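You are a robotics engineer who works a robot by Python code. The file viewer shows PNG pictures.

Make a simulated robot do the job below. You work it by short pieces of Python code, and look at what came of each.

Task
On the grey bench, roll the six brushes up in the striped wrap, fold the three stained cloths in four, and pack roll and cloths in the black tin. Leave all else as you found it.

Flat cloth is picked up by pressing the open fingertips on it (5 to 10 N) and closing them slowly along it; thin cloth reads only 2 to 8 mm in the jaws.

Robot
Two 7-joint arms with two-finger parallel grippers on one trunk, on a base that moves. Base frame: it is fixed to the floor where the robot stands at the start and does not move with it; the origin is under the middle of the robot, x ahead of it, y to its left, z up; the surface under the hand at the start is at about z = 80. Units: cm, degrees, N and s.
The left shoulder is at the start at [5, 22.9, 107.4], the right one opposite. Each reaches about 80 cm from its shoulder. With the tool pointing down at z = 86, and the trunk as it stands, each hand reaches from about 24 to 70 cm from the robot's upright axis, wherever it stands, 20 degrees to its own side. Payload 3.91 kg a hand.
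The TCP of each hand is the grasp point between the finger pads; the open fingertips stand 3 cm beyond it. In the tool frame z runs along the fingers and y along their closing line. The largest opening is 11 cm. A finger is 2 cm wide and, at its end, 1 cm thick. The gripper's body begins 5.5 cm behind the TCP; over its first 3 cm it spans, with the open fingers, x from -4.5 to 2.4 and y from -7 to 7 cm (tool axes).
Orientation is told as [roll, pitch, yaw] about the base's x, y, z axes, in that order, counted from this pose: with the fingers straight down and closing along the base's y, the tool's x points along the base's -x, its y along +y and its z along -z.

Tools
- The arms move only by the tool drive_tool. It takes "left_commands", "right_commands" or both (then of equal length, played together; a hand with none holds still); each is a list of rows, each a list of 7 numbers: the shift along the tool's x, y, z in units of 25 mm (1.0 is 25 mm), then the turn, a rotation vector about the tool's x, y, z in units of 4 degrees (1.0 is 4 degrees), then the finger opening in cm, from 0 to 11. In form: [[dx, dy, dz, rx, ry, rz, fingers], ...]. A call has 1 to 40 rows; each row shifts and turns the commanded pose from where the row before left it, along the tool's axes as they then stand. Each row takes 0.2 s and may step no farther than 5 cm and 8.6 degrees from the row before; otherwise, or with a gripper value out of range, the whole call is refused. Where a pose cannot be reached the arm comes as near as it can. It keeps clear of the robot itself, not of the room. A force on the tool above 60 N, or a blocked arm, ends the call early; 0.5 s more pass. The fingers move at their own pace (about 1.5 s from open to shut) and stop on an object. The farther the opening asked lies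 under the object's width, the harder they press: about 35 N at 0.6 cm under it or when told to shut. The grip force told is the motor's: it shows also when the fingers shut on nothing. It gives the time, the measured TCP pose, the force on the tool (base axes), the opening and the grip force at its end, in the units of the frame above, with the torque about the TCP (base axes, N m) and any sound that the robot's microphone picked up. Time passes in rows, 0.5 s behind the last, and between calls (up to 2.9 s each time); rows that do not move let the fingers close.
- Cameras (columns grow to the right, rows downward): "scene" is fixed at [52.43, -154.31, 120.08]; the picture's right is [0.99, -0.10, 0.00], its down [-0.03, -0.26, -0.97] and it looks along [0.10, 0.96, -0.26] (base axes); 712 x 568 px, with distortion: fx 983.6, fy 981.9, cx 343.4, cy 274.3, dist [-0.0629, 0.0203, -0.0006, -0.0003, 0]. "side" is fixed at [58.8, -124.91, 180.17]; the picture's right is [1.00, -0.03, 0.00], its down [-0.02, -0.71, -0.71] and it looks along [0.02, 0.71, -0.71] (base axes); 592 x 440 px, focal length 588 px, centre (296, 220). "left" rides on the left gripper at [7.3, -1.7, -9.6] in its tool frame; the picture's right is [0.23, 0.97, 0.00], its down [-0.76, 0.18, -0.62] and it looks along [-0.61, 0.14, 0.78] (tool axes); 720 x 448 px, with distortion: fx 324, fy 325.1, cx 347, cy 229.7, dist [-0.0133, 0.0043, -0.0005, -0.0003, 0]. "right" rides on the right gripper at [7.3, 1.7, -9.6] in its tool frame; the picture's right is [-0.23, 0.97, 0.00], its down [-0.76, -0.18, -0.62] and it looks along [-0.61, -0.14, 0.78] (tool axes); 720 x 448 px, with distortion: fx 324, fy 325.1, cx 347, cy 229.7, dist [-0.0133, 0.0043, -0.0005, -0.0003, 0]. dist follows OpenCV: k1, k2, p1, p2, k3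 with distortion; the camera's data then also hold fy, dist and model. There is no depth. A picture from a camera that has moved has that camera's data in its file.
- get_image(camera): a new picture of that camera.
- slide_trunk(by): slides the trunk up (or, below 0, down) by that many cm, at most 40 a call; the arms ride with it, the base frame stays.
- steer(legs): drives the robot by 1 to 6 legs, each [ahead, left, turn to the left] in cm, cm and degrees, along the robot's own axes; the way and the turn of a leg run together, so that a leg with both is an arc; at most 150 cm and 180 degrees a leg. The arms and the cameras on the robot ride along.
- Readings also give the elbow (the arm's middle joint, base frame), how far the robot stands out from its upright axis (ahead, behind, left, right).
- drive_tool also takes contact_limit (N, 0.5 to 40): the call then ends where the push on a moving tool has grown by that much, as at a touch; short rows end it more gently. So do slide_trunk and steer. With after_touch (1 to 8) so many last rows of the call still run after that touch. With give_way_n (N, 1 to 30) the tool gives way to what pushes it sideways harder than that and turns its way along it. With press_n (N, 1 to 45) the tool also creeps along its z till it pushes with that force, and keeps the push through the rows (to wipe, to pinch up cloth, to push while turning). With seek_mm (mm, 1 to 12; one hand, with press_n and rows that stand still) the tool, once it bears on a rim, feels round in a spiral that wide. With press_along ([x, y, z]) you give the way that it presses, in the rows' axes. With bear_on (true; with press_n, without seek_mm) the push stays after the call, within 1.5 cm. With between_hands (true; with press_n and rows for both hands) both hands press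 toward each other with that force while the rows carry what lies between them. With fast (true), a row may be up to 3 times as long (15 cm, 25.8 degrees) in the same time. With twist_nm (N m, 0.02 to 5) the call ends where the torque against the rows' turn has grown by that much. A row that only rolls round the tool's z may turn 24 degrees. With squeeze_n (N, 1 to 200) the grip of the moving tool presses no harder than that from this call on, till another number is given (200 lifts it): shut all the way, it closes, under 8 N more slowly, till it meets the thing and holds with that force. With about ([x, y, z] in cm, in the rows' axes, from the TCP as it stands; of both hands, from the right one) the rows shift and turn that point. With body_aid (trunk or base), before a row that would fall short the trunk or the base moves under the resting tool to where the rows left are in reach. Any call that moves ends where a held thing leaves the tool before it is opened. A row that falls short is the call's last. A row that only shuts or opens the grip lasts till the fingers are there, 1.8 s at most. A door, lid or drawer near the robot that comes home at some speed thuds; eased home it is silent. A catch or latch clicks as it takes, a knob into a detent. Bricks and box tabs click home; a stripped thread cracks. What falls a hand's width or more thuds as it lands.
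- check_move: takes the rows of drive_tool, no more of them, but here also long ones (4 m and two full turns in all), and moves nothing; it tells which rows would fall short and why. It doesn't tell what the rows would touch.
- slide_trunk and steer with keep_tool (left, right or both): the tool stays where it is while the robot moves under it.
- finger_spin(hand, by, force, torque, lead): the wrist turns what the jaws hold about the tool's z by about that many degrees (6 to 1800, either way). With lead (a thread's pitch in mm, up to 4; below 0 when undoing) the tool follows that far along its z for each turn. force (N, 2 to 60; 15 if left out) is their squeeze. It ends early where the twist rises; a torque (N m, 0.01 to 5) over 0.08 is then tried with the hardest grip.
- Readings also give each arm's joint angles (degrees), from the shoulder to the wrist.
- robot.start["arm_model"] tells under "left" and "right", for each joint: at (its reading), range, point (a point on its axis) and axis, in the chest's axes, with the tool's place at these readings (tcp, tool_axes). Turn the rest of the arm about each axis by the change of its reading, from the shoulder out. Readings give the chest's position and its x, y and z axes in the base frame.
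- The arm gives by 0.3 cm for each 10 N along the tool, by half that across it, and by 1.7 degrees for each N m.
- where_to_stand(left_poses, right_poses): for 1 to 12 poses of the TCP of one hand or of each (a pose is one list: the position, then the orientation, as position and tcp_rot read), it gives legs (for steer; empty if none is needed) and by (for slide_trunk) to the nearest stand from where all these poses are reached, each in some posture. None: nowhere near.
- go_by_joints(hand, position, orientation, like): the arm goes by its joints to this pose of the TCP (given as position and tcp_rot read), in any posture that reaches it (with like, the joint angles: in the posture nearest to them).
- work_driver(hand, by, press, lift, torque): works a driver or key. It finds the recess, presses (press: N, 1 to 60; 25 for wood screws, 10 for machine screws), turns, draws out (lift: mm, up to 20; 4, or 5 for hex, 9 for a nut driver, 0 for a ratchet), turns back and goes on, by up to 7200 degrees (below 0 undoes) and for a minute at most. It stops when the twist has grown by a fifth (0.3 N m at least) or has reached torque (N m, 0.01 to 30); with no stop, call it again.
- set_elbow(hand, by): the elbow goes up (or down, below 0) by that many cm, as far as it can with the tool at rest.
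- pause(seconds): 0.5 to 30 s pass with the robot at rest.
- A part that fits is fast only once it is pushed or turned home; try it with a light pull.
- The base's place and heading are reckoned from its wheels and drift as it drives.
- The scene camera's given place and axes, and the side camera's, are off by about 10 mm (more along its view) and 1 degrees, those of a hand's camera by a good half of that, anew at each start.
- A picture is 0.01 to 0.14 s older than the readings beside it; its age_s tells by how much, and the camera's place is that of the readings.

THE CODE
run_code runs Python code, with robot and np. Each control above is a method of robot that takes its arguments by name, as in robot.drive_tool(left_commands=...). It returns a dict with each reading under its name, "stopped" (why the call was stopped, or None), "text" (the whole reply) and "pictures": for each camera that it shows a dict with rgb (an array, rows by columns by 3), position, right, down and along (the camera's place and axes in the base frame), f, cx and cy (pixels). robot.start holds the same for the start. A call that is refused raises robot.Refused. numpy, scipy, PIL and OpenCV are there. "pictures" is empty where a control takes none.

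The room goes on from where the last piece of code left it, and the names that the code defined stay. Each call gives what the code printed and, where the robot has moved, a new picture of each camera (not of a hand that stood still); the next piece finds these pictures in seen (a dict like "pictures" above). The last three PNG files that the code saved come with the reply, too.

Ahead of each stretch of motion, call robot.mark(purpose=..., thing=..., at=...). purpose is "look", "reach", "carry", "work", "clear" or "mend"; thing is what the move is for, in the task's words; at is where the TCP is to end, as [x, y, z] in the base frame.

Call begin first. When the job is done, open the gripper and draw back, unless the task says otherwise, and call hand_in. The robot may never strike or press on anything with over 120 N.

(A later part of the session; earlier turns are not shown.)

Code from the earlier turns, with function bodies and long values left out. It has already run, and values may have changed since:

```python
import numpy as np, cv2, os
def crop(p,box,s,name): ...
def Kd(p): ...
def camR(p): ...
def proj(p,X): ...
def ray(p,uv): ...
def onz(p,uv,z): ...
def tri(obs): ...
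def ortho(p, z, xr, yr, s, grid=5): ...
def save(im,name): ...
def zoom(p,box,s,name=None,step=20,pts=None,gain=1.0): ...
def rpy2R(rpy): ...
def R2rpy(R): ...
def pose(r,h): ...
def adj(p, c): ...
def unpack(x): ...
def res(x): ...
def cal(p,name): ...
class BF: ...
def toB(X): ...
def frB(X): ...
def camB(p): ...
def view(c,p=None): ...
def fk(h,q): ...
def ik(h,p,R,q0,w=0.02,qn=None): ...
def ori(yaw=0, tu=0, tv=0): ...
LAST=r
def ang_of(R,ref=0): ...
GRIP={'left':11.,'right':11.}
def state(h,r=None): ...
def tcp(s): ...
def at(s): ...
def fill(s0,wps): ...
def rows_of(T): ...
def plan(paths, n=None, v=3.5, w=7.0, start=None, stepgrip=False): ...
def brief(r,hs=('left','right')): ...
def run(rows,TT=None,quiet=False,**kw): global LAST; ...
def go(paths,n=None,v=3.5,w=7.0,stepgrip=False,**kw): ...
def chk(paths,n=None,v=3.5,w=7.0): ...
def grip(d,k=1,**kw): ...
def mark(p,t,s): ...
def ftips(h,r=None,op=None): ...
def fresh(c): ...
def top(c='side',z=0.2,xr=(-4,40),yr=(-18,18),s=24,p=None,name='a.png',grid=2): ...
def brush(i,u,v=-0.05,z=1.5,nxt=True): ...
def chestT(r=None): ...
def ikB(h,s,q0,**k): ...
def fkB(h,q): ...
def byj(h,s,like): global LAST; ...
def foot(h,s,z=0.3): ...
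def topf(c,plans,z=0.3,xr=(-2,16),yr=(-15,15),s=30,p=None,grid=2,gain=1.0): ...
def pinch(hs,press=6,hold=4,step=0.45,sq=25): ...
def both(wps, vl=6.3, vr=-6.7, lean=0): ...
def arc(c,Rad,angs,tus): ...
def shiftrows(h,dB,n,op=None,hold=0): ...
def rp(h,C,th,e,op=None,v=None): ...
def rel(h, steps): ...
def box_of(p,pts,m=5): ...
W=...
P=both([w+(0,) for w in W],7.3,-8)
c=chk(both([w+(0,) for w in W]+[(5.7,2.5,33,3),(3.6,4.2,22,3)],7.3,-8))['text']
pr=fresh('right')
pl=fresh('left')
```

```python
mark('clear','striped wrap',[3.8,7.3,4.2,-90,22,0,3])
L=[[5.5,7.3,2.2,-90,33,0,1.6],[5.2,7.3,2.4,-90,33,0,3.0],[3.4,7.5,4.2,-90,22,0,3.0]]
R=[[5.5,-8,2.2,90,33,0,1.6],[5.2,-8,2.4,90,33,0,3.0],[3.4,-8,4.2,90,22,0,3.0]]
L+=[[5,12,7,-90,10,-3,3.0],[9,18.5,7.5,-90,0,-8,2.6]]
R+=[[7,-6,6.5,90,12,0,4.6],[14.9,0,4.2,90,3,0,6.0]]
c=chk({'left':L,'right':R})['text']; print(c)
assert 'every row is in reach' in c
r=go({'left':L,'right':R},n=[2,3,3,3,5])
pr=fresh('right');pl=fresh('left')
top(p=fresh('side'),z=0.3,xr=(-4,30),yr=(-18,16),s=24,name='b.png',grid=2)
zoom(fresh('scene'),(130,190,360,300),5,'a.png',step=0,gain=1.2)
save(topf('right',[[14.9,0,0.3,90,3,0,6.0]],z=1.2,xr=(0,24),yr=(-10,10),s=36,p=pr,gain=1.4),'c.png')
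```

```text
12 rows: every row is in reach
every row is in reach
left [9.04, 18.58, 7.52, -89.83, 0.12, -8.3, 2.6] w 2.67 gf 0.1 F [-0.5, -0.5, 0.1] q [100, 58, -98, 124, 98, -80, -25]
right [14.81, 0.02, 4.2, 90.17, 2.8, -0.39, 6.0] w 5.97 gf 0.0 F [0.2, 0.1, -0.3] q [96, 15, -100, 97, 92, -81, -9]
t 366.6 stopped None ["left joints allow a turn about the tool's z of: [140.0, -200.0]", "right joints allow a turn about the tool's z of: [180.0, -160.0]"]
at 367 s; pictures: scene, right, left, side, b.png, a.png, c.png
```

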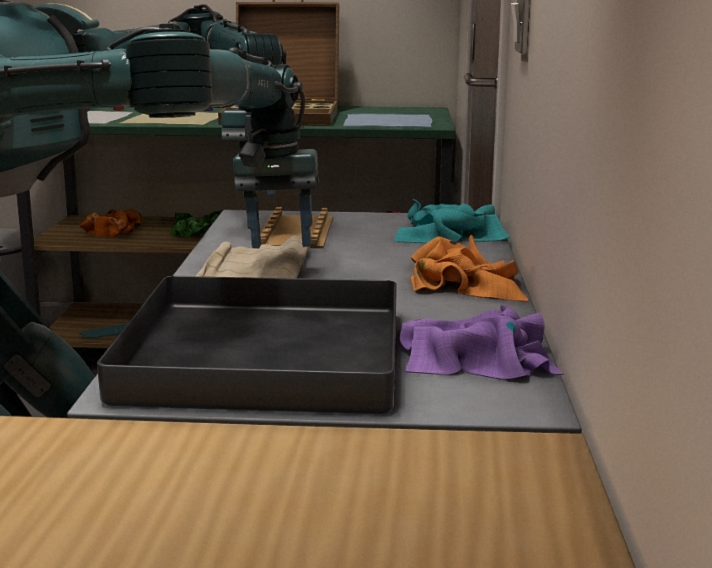

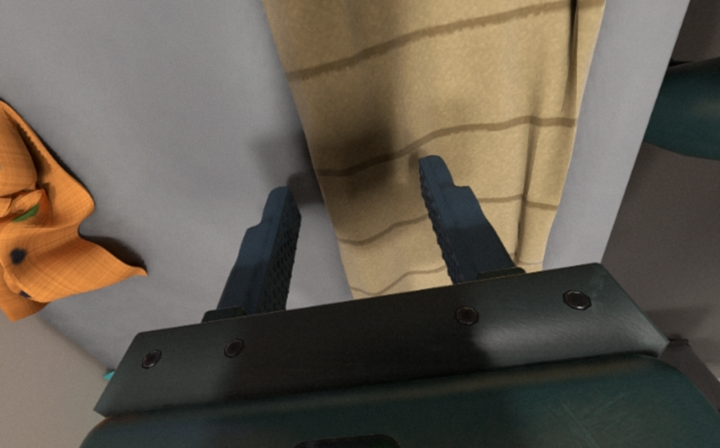

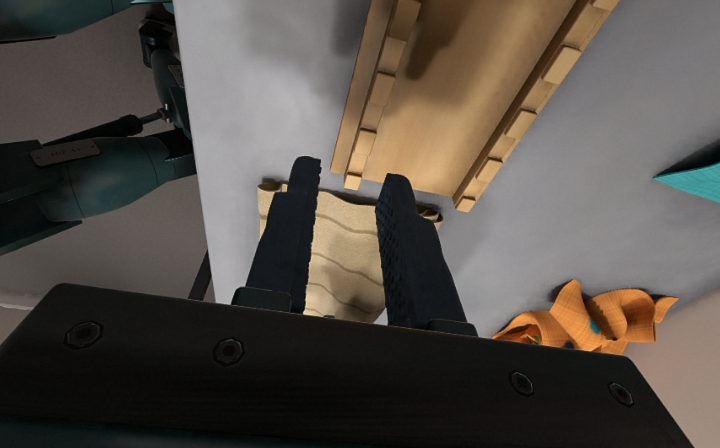

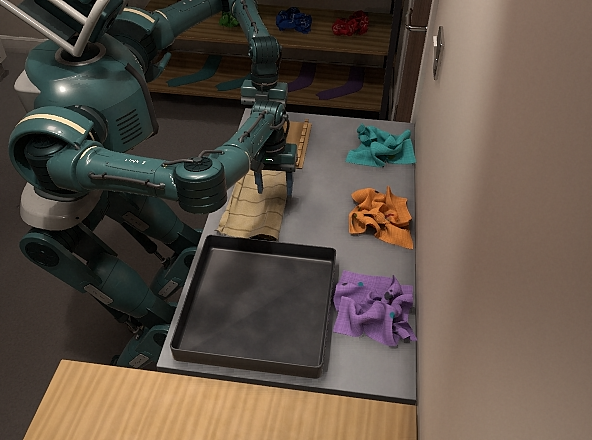

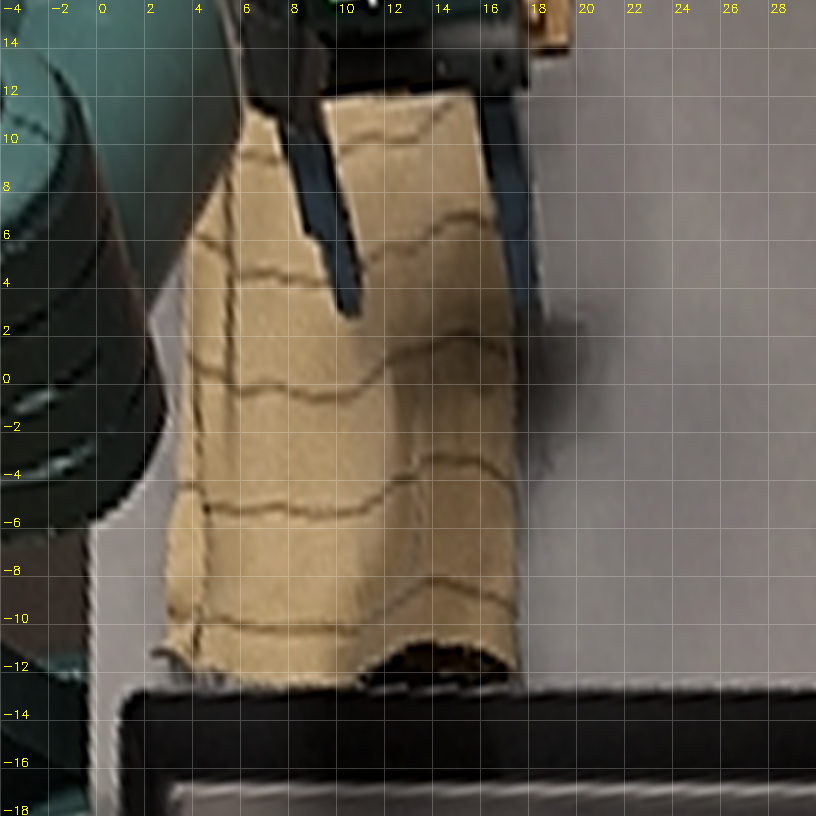

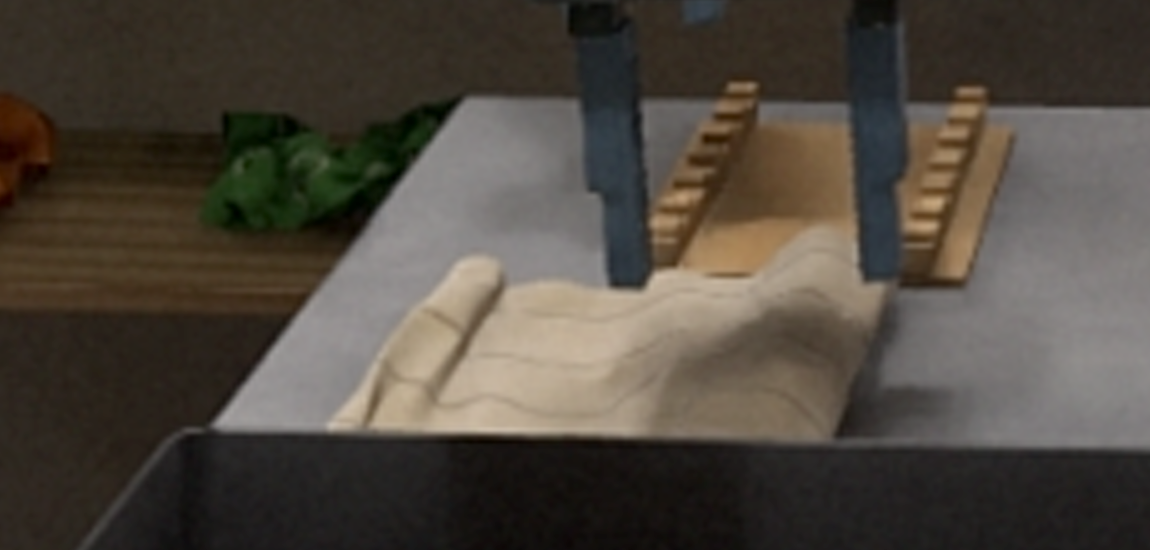

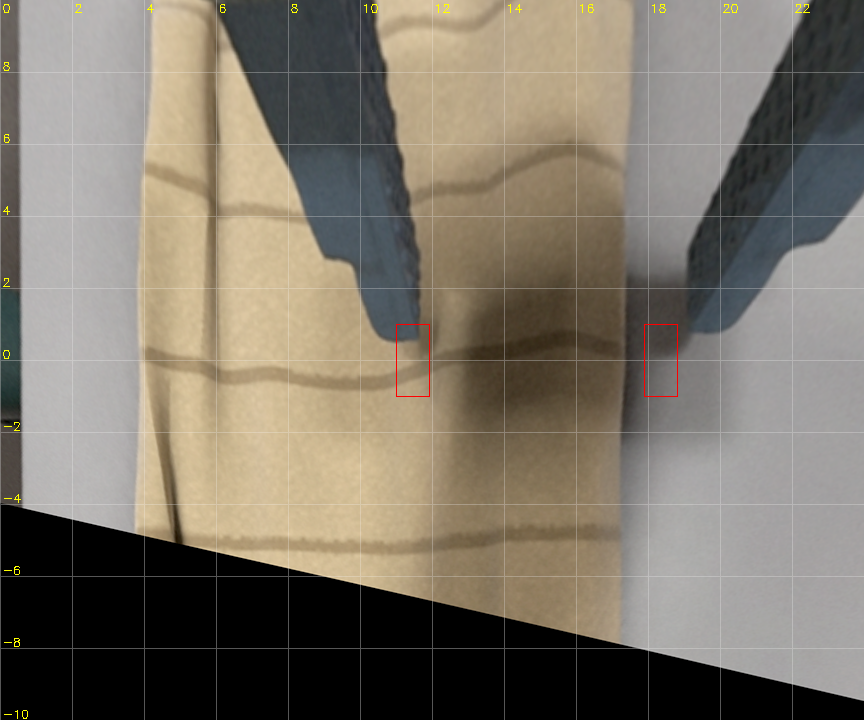

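```python
mark('reach','roll',[15.2,0.6,0.3,90,-2,0,6.0])
r=go({'right':[[15.2,0.6,1.3,90,-2,0,6.0]]},n=[4])
r=go({'right':[[15.2,0.6,0.22,90,-2,0,6.0]]},n=[5],contact_limit=3)
s=state('right'); print(s)
assert s[2]<0.45
r=grip({'right':0},k=1,squeeze_n=9)
print(r['right_grip_width'],r['right_grip_force'],r['right_ft_force'])
pr=fresh('right');pl=fresh('left')
top(p=fresh('side'),z=0.3,xr=(-4,30),yr=(-18,16),s=24,name='b.png',grid=2)
zoom(fresh('scene'),(130,190,360,300),5,'a.png',step=0,gain=1.2)
```

```text
right [15.28, 0.57, 1.32, 90.06, -1.7, 0.4, 6.0] w 5.97 gf 0.2 F [0.2, 0.2, -0.2] q [92, 13, -100, 91, 93, -80, -13]
t 367.7 stopped None ["right joints allow a turn about the tool's z of: [210.0, -150.0]"]
right [15.22, 0.57, 0.21, 90.04, -2.1, -0.2, 6.0] w 5.97 gf 0.1 F [0.1, 0.3, 0.1] q [92, 12, -102, 90, 94, -79, -13]
t 369.1 stopped None ["right joints allow a turn about the tool's z of: [210.0, -150.0]"]
[15.21995316  0.57496629  0.21203308 90.04263796 -2.09983768 -0.2016978
  6.        ]
right [15.18, 0.58, 0.23, 90.04, -2.2, -0.2, 0.0] w 2.83 gf 8.5 F [0.0, 0.3, 0.2] q [92, 12, -102, 90, 94, -79, -13]
t 371.9 stopped None ["right joints allow a turn about the tool's z of: [210.0, -150.0]"]
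2.83 8.5 [0.1, 0.3, 0.2]
at 372 s; pictures: scene, right, side, b.png, a.png
```

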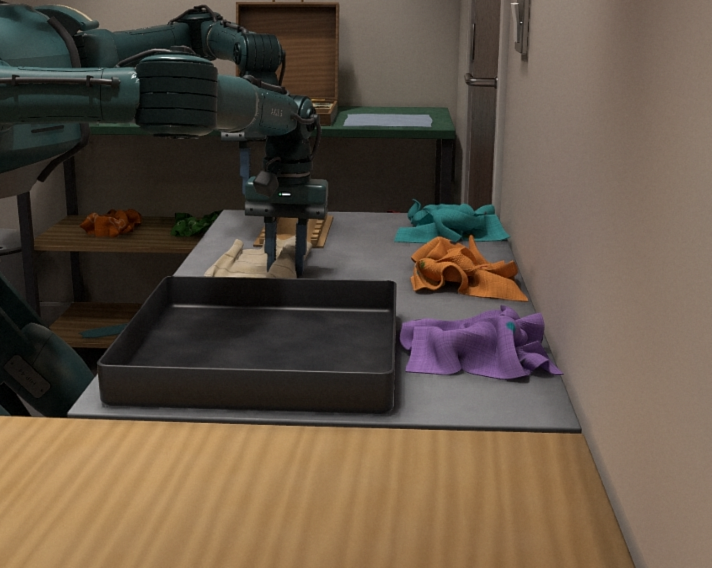

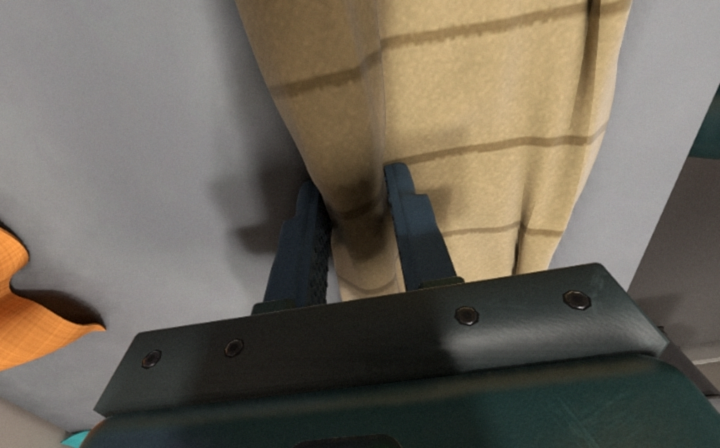

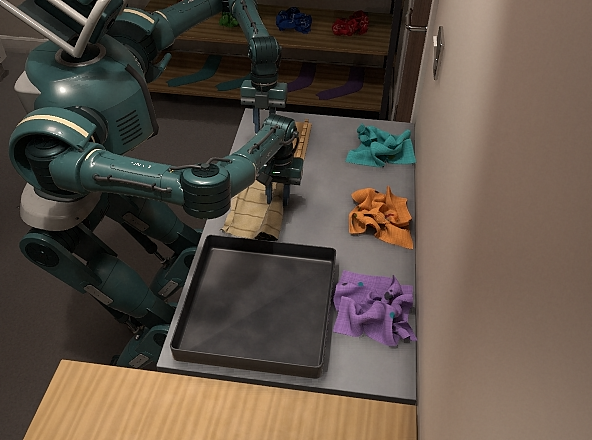

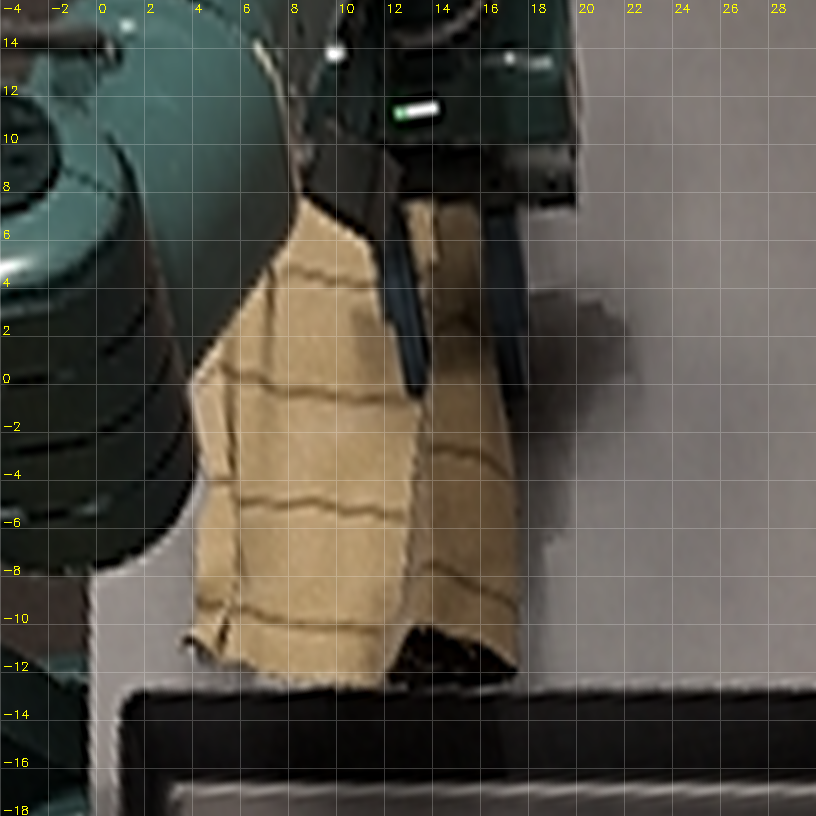

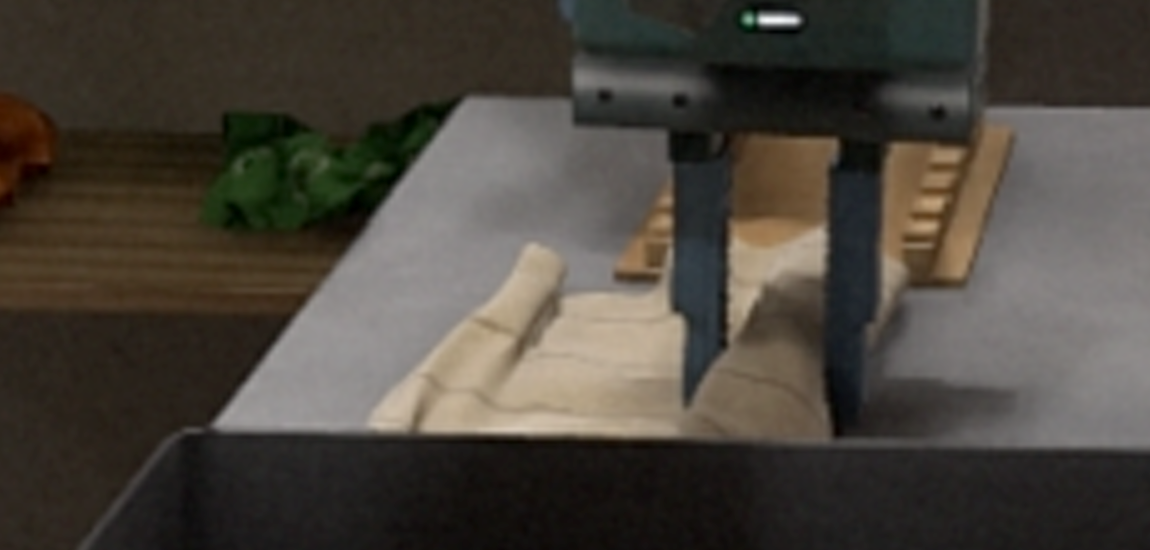

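```python
mark('work','roll',[21,0.6,11.2,90,0,0,0])
r=go({'right':[[15.3,0.6,2.5,90,-2,0,0],[17.5,0.6,8,90,-1,0,0],[21,0.6,11.2,90,0,0,0]]},n=[4,4,4])
print(r['right_grip_width'],r['right_grip_force'],r['right_ft_force'])
pr=fresh('right');pl=fresh('left')
zoom(fresh('scene'),(200,150,430,290),5,'a.png',step=0,gain=1.2)
zoom(fresh('side'),(220,110,380,260),5,'b.png',step=0,gain=1.2)
save(pl['rgb'],'c.png')
```

```text
right [17.88, 0.58, 8.39, 89.95, -0.7, 0.1, 0.0] w 1.24 gf 0.0 F [0.2, 0.3, -0.3] q [99, 12, -97, 85, 100, -86, -18]
t 374.3 stopped stopped in row 9 (right hand): the held thing left the tool; the commanded pose is now the measured one ["right joints allow a turn about the tool's z of: [190.0, -150.0]", 'stopped in row 9 (right hand): the held thing left the tool; the commanded pose is now the measured one']
1.24 0.0 [0.3, 0.3, -0.3]
at 375 s; pictures: scene, right, side, a.png, b.png, c.png
```

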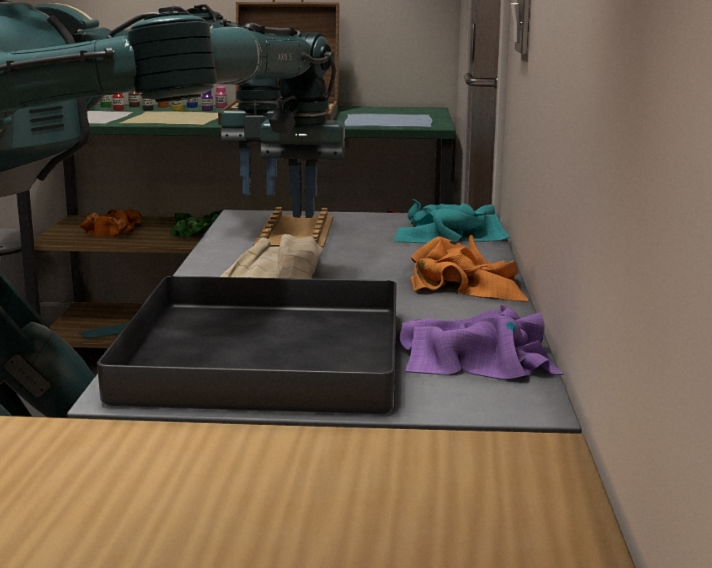

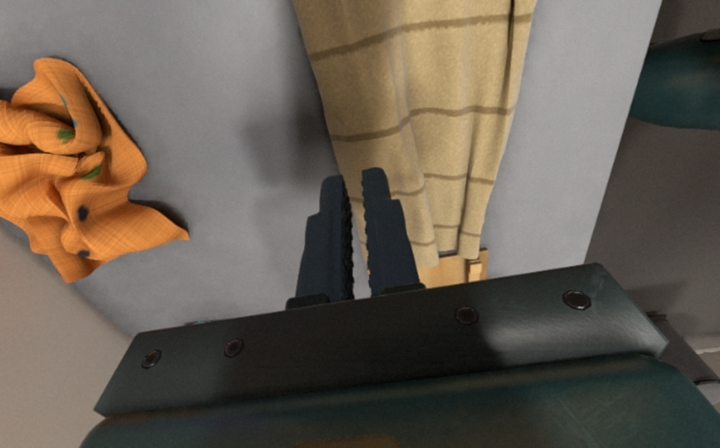

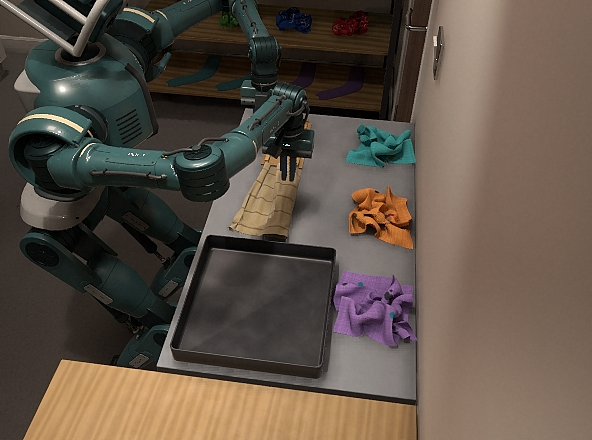

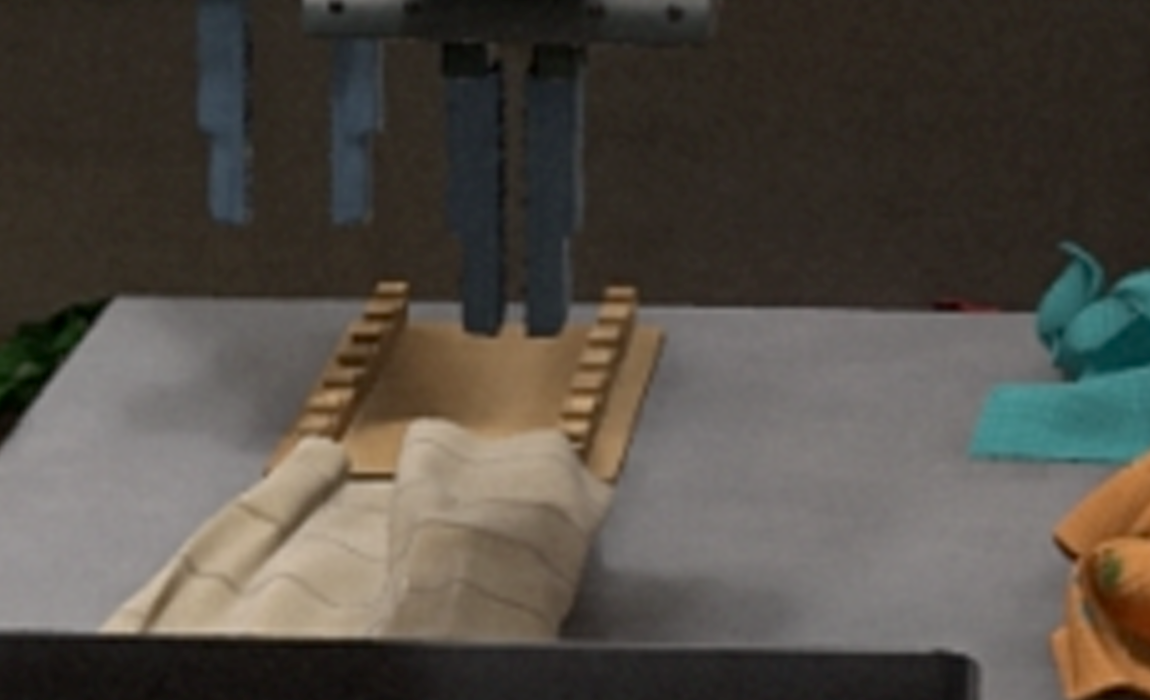

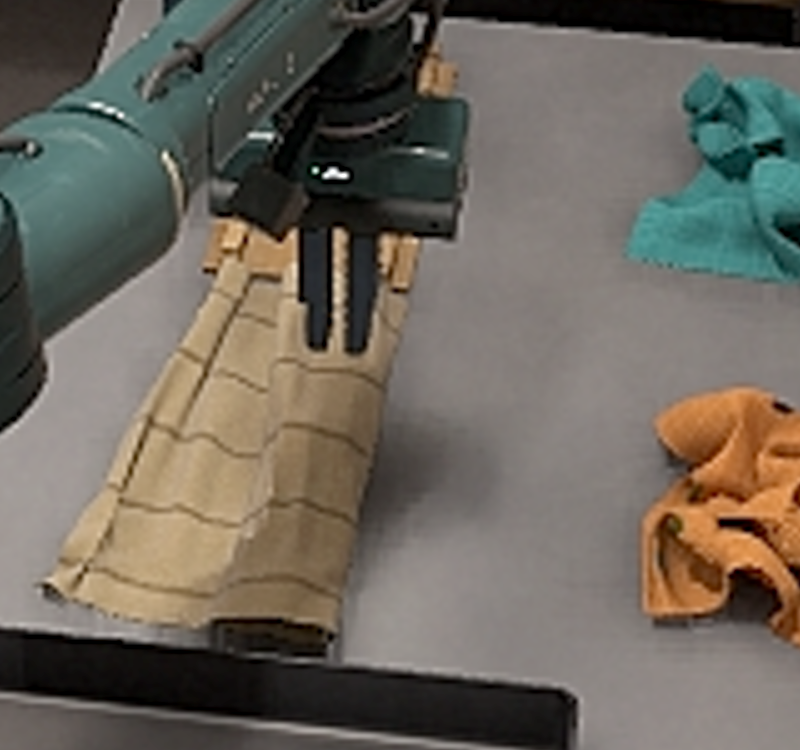

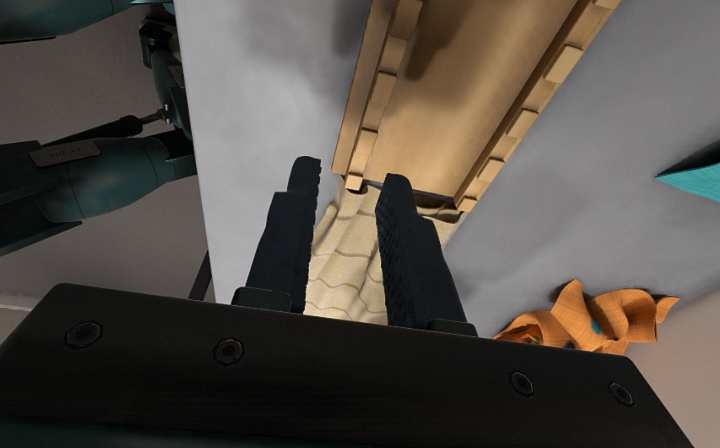

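```python
print(LAST['text'][-600:])
ps=fresh('side');pr=fresh('right');pl=fresh('left')
top(p=ps,z=0.3,xr=(-2,30),yr=(-18,22),s=22,name='b.png',grid=2)
zoom(pl,(290,160,490,330),5,'a.png',step=0,gain=1.5)
save(topf('right',[],z=1.2,xr=(2,26),yr=(-10,18),s=32,p=pr,gain=1.4),'c.png')
```

```text
]
right_wrist_torque: [-0.03, 0.04, -0.01]
right_grip_width: 1.24
right_grip_force: 0.0
right_joint angles: [98.6, 12.2, -96.7, 85.3, 99.5, -86.0, -17.6]
right_elbow: [44.88, -45.49, 111.99]
right joints allow a turn about the tool's z of: [190.0, -150.0]
trunk travel left (down, up): [-29.6, 20.7]
robot x, y, heading: [14.53, -12.62, -9.5]
stands out: [52.0, 30.0, 54.0, 34.0]
chest position: [14.35, -12.66, 107.65]
chest axes: [[0.9869, -0.1612, 0.0], [0.1612, 0.9869, 0.0], [0.0, 0.0, 1.0]]
stopped in row 9 (right hand): the held thing left the tool; the commanded pose is now the measured one
at 375 s; pictures: b.png, a.png, c.png
```

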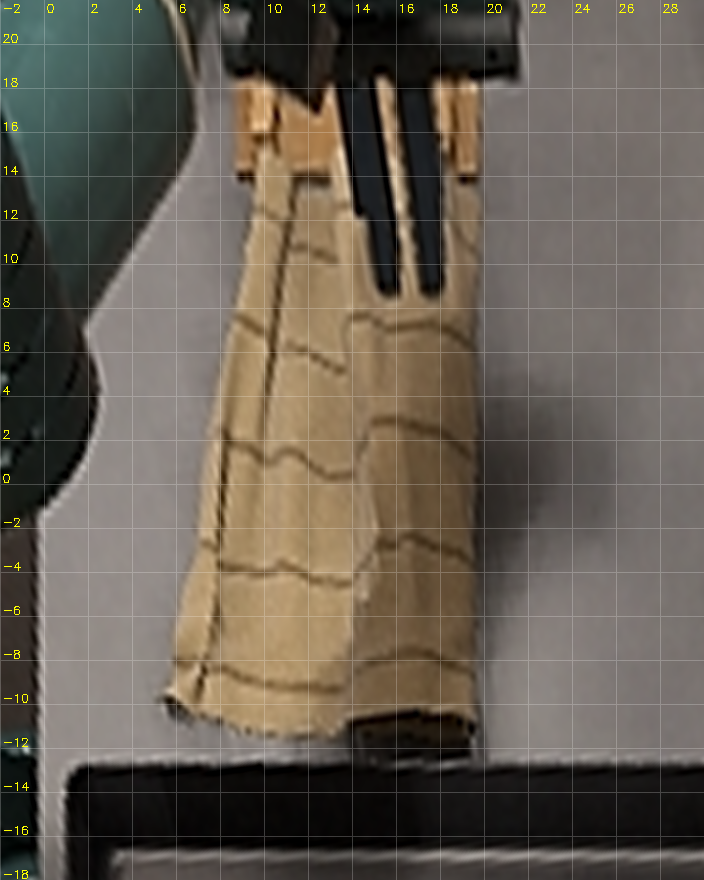

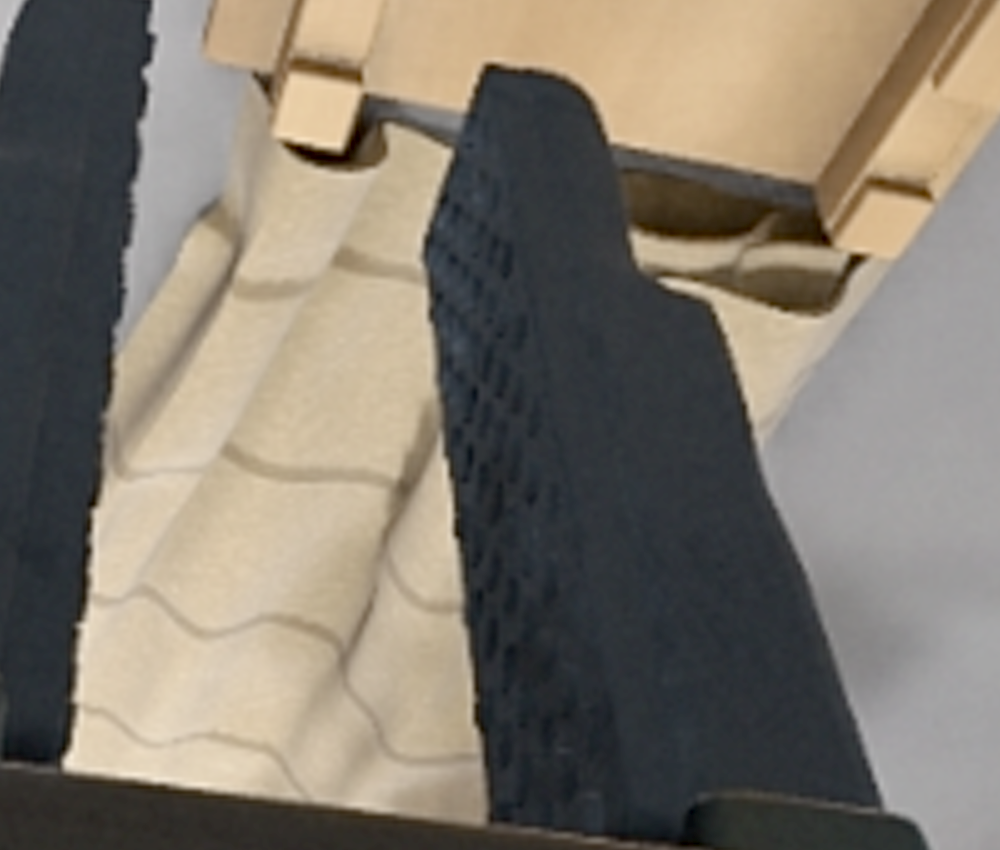

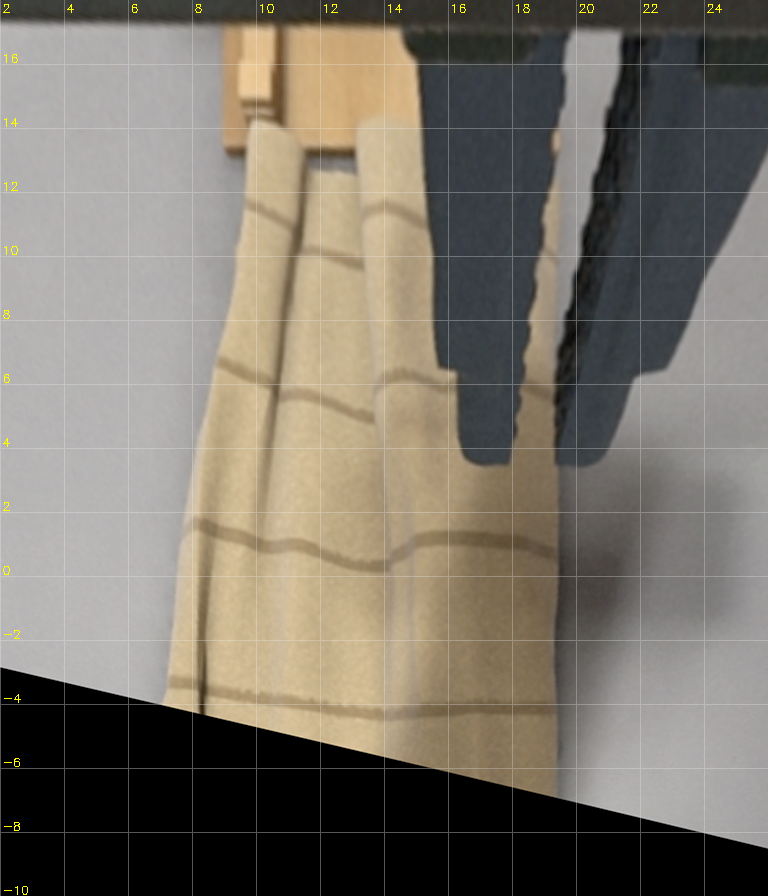

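```python
GRIP['right']=1.24
mark('mend','roll',[16.7,-6.3,0.25,90,-1.5,0,7])
L=[[11.2,12.5,5.5,-90,0,-3,0.9],[12.3,8.0,3.6,-90,0,0,0],[12.4,7.8,1.2,-90,0,0,0]]
R=[[17.2,-3.5,6.5,90,-1,0,4.5],[16.7,-6.3,4.0,90,-1.5,0,7],[16.7,-6.3,1.3,90,-1.5,0,7]]
c=chk({'left':L,'right':R})['text']; print(c)
assert 'every row is in reach' in c
r=go({'left':L,'right':R},n=[3,4,4],squeeze_n=25)
pr=fresh('right');pl=fresh('left')
save(topf('right',[[16.7,-6.3,0.25,90,-1.5,0,7]],z=1.0,xr=(4,26),yr=(-15,3),s=36,p=pr,gain=1.4),'c.png')
save(topf('left',[[12.4,7.8,0.4,-90,0,0,0]],z=0.5,xr=(4,26),yr=(0,18),s=36,p=pl,gain=1.3),'b.png')
zoom(pr,(220,0,520,200),4,'a.png',step=0,gain=1.8)
```

```text
7 rows: every row is in reach
every row is in reach
left [12.35, 7.83, 1.16, -89.95, -0.1, -0.2, 0.0] w 0.0 gf 27.0 F [-0.4, -0.2, 0.1] q [94, 29, -103, 108, 90, -78, -11]
right [16.69, -6.29, 1.26, 89.95, -1.3, 0.2, 7.0] w 7.02 gf 0.0 F [0.0, 0.4, 0.0] q [93, 24, -102, 96, 93, -79, -19]
t 377.3 stopped None ["left joints allow a turn about the tool's z of: [160.0, -180.0]", "right joints allow a turn about the tool's z of: [190.0, -150.0]"]
at 377 s; pictures: scene, right, left, side, c.png, b.png, a.png
```

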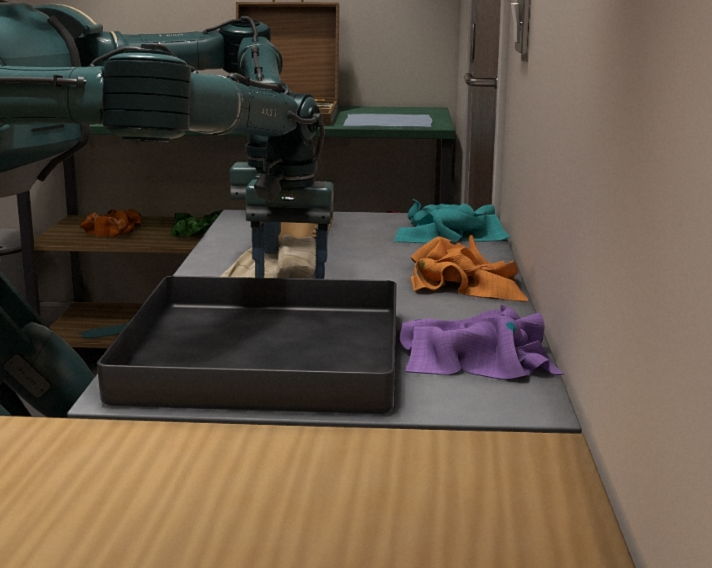

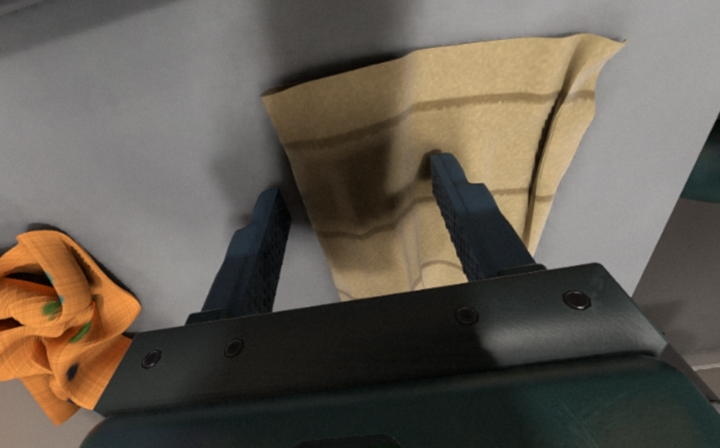

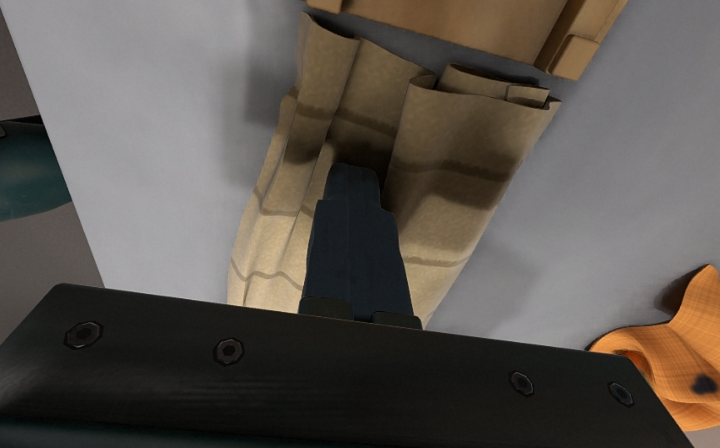

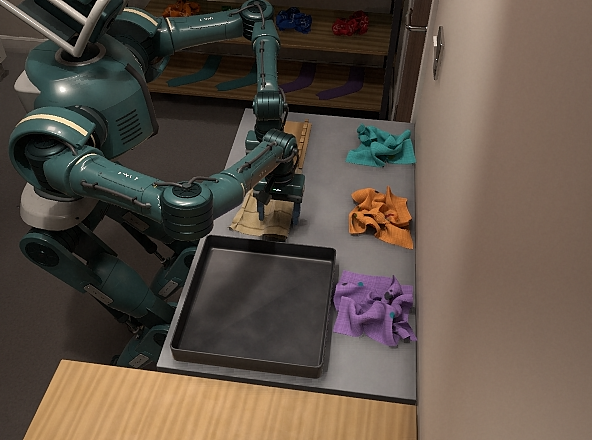

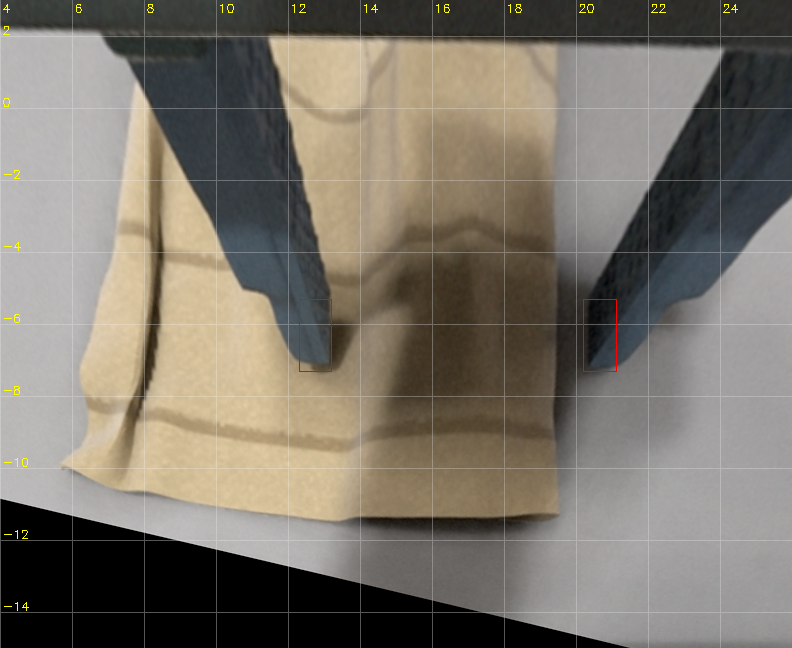

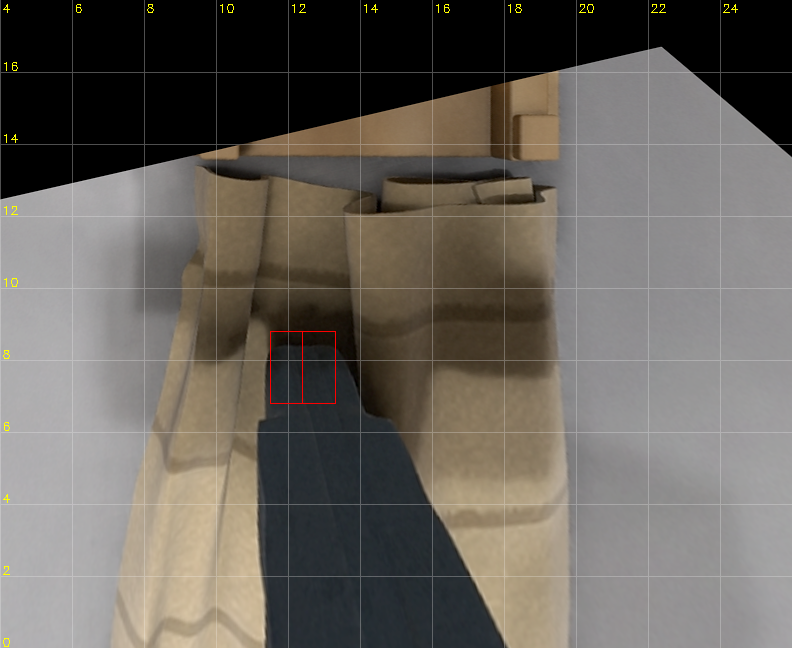

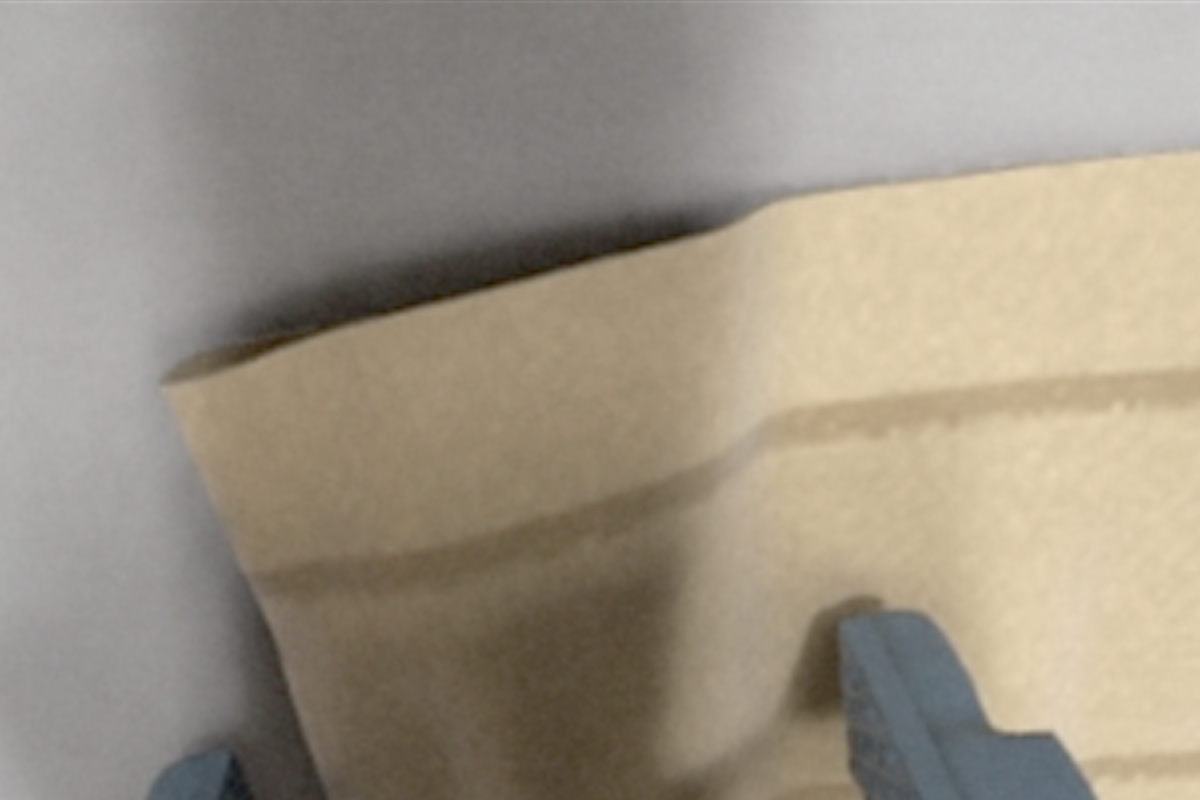

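```python
mark('mend','striped wrap',[9.4,7.6,0.4,-90,0,0,0])
r=go({'left':[[12.4,7.8,0.2,-90,0,0,0]]},n=[6],contact_limit=2.5)
s=state('left'); assert s[2]<0.7
z=s[2]-0.04
r=go({'left':[[9.3,7.5,z,-90,0,0,0]]},n=[4],contact_limit=6)
pr=fresh('right');pl=fresh('left')
save(topf('right',[[16.7,-6.3,0.25,90,-1.5,0,7]],z=1.0,xr=(4,26),yr=(-15,3),s=36,p=pr,gain=1.4),'c.png')
save(topf('left',[],z=0.5,xr=(4,26),yr=(0,18),s=36,p=pl,gain=1.3),'b.png')
```

```text
left [12.42, 7.79, 0.4, -89.95, -0.1, 0.3, 0.0] w 0.0 gf 27.6 F [-0.6, 0.1, 0.6] q [93, 29, -103, 108, 89, -78, -11]
t 379.1 stopped stopped in row 6 (left hand): the force on the tool changed by as much as was asked; the commanded pose now lies on the row's line, as far along as the tool got ["left joints allow a turn about the tool's z of: [160.0, -180.0]", "stopped in row 6 (left hand): the force on the tool changed by as much as was asked; the commanded pose now lies on the row's line, as far along as the tool got"]
left [9.38, 7.51, 0.41, -89.85, 0.1, -0.2, 0.0] w 0.0 gf 27.0 F [0.3, 0.0, 2.7] q [93, 30, -103, 114, 87, -78, -5]
t 380.9 stopped None ["left joints allow a turn about the tool's z of: [160.0, -180.0]"]
at 381 s; pictures: scene, left, side, c.png, b.png
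```

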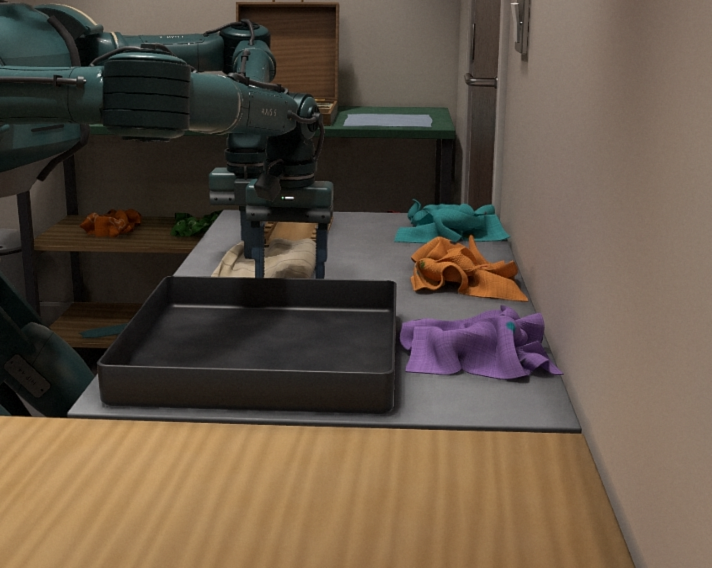

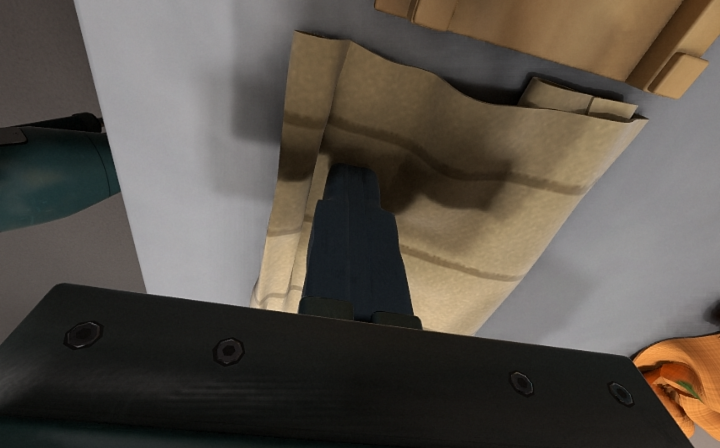

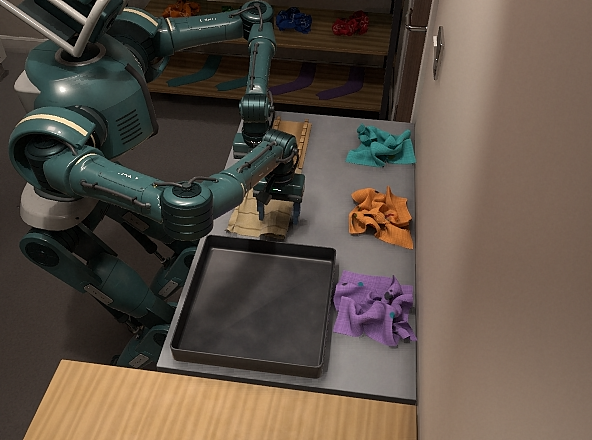

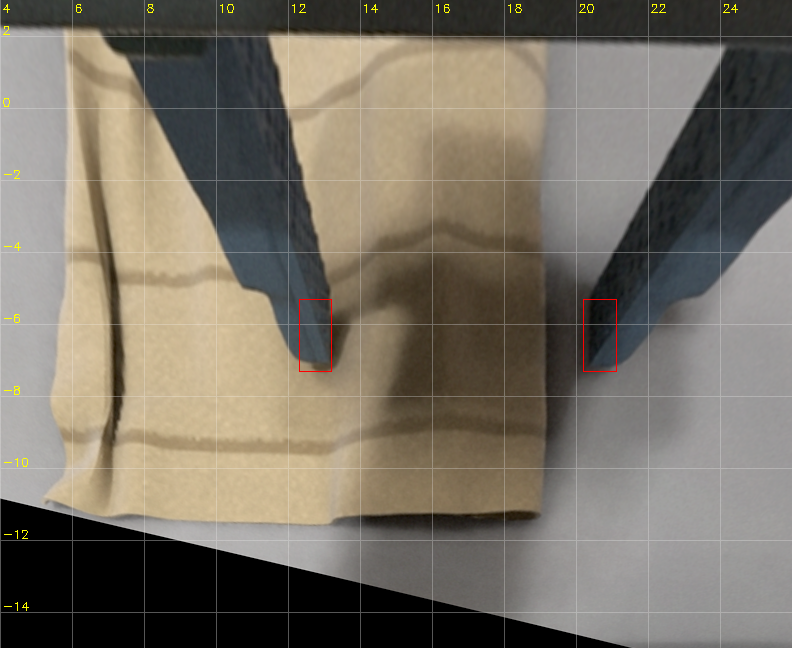

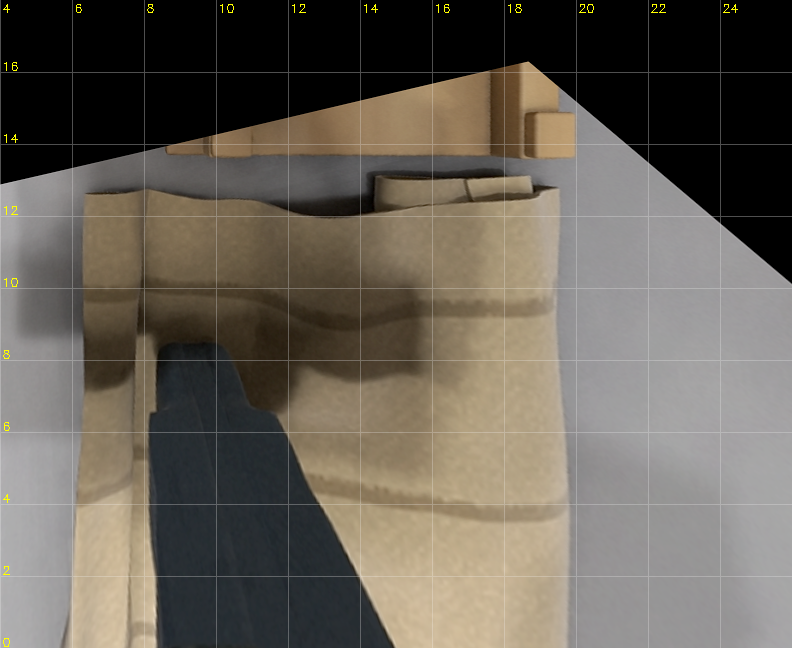

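```python
mark('reach','roll',[16.7,-6.3,0.2,90,-1.5,0,7])
L=[[9.6,7.5,2.2,-90,0,-2,1.5],[15,4.5,5.6,-90,0,-9,5.5]]
R=[[16.7,-6.3,0.7,90,-1.5,0,6.6],[16.7,-6.3,0.27,90,-1.5,0,6.2]]
r=go({'left':L,'right':R},n=[2,4])
s=state('right'); assert s[2]<0.4 and abs(r['right_ft_force'][2])<6
r=run({'right':[[0,0,0,0,0,0,1.2]],'left':[[0,0,0,0,0,0,7.0]]},squeeze_n=8)
print(r['right_grip_width'],r['right_grip_force'],r['right_ft_force'])
pr=fresh('right');pl=fresh('left')
zoom(pr,(220,0,520,300),3,'a.png',step=0,gain=1.6)
```

```text
left [14.98, 4.38, 5.53, -90.34, 0.05, -8.9, 5.5] w 5.48 gf 0.0 F [-0.5, -0.1, 0.0] q [95, 28, -97, 103, 95, -76, -17]
right [16.7, -6.28, 0.29, 90.06, -1.7, 0.2, 6.2] w 6.32 gf 0.1 F [0.1, 0.3, 0.1] q [92, 24, -102, 95, 92, -79, -19]
t 382.6 stopped None ["left joints allow a turn about the tool's z of: [150.0, -160.0]", "right joints allow a turn about the tool's z of: [190.0, -150.0]"]
right [16.69, -6.26, 0.27, 90.06, -1.7, 0.2, 1.2] w 3.97 gf 5.9 F [0.2, 0.4, 0.0] q [92, 24, -102, 95, 92, -79, -19]
left [14.96, 4.4, 5.52, -90.34, 0.05, -8.9, 7.0] w 6.97 gf 0.0 F [-0.5, 0.1, -0.1] q [95, 28, -97, 103, 95, -76, -17]
t 384.8 stopped None ["left joints allow a turn about the tool's z of: [150.0, -160.0]", "right joints allow a turn about the tool's z of: [190.0, -150.0]"]
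3.97 5.9 [0.3, 0.4, 0.0]
at 385 s; pictures: scene, right, left, side, a.png
```

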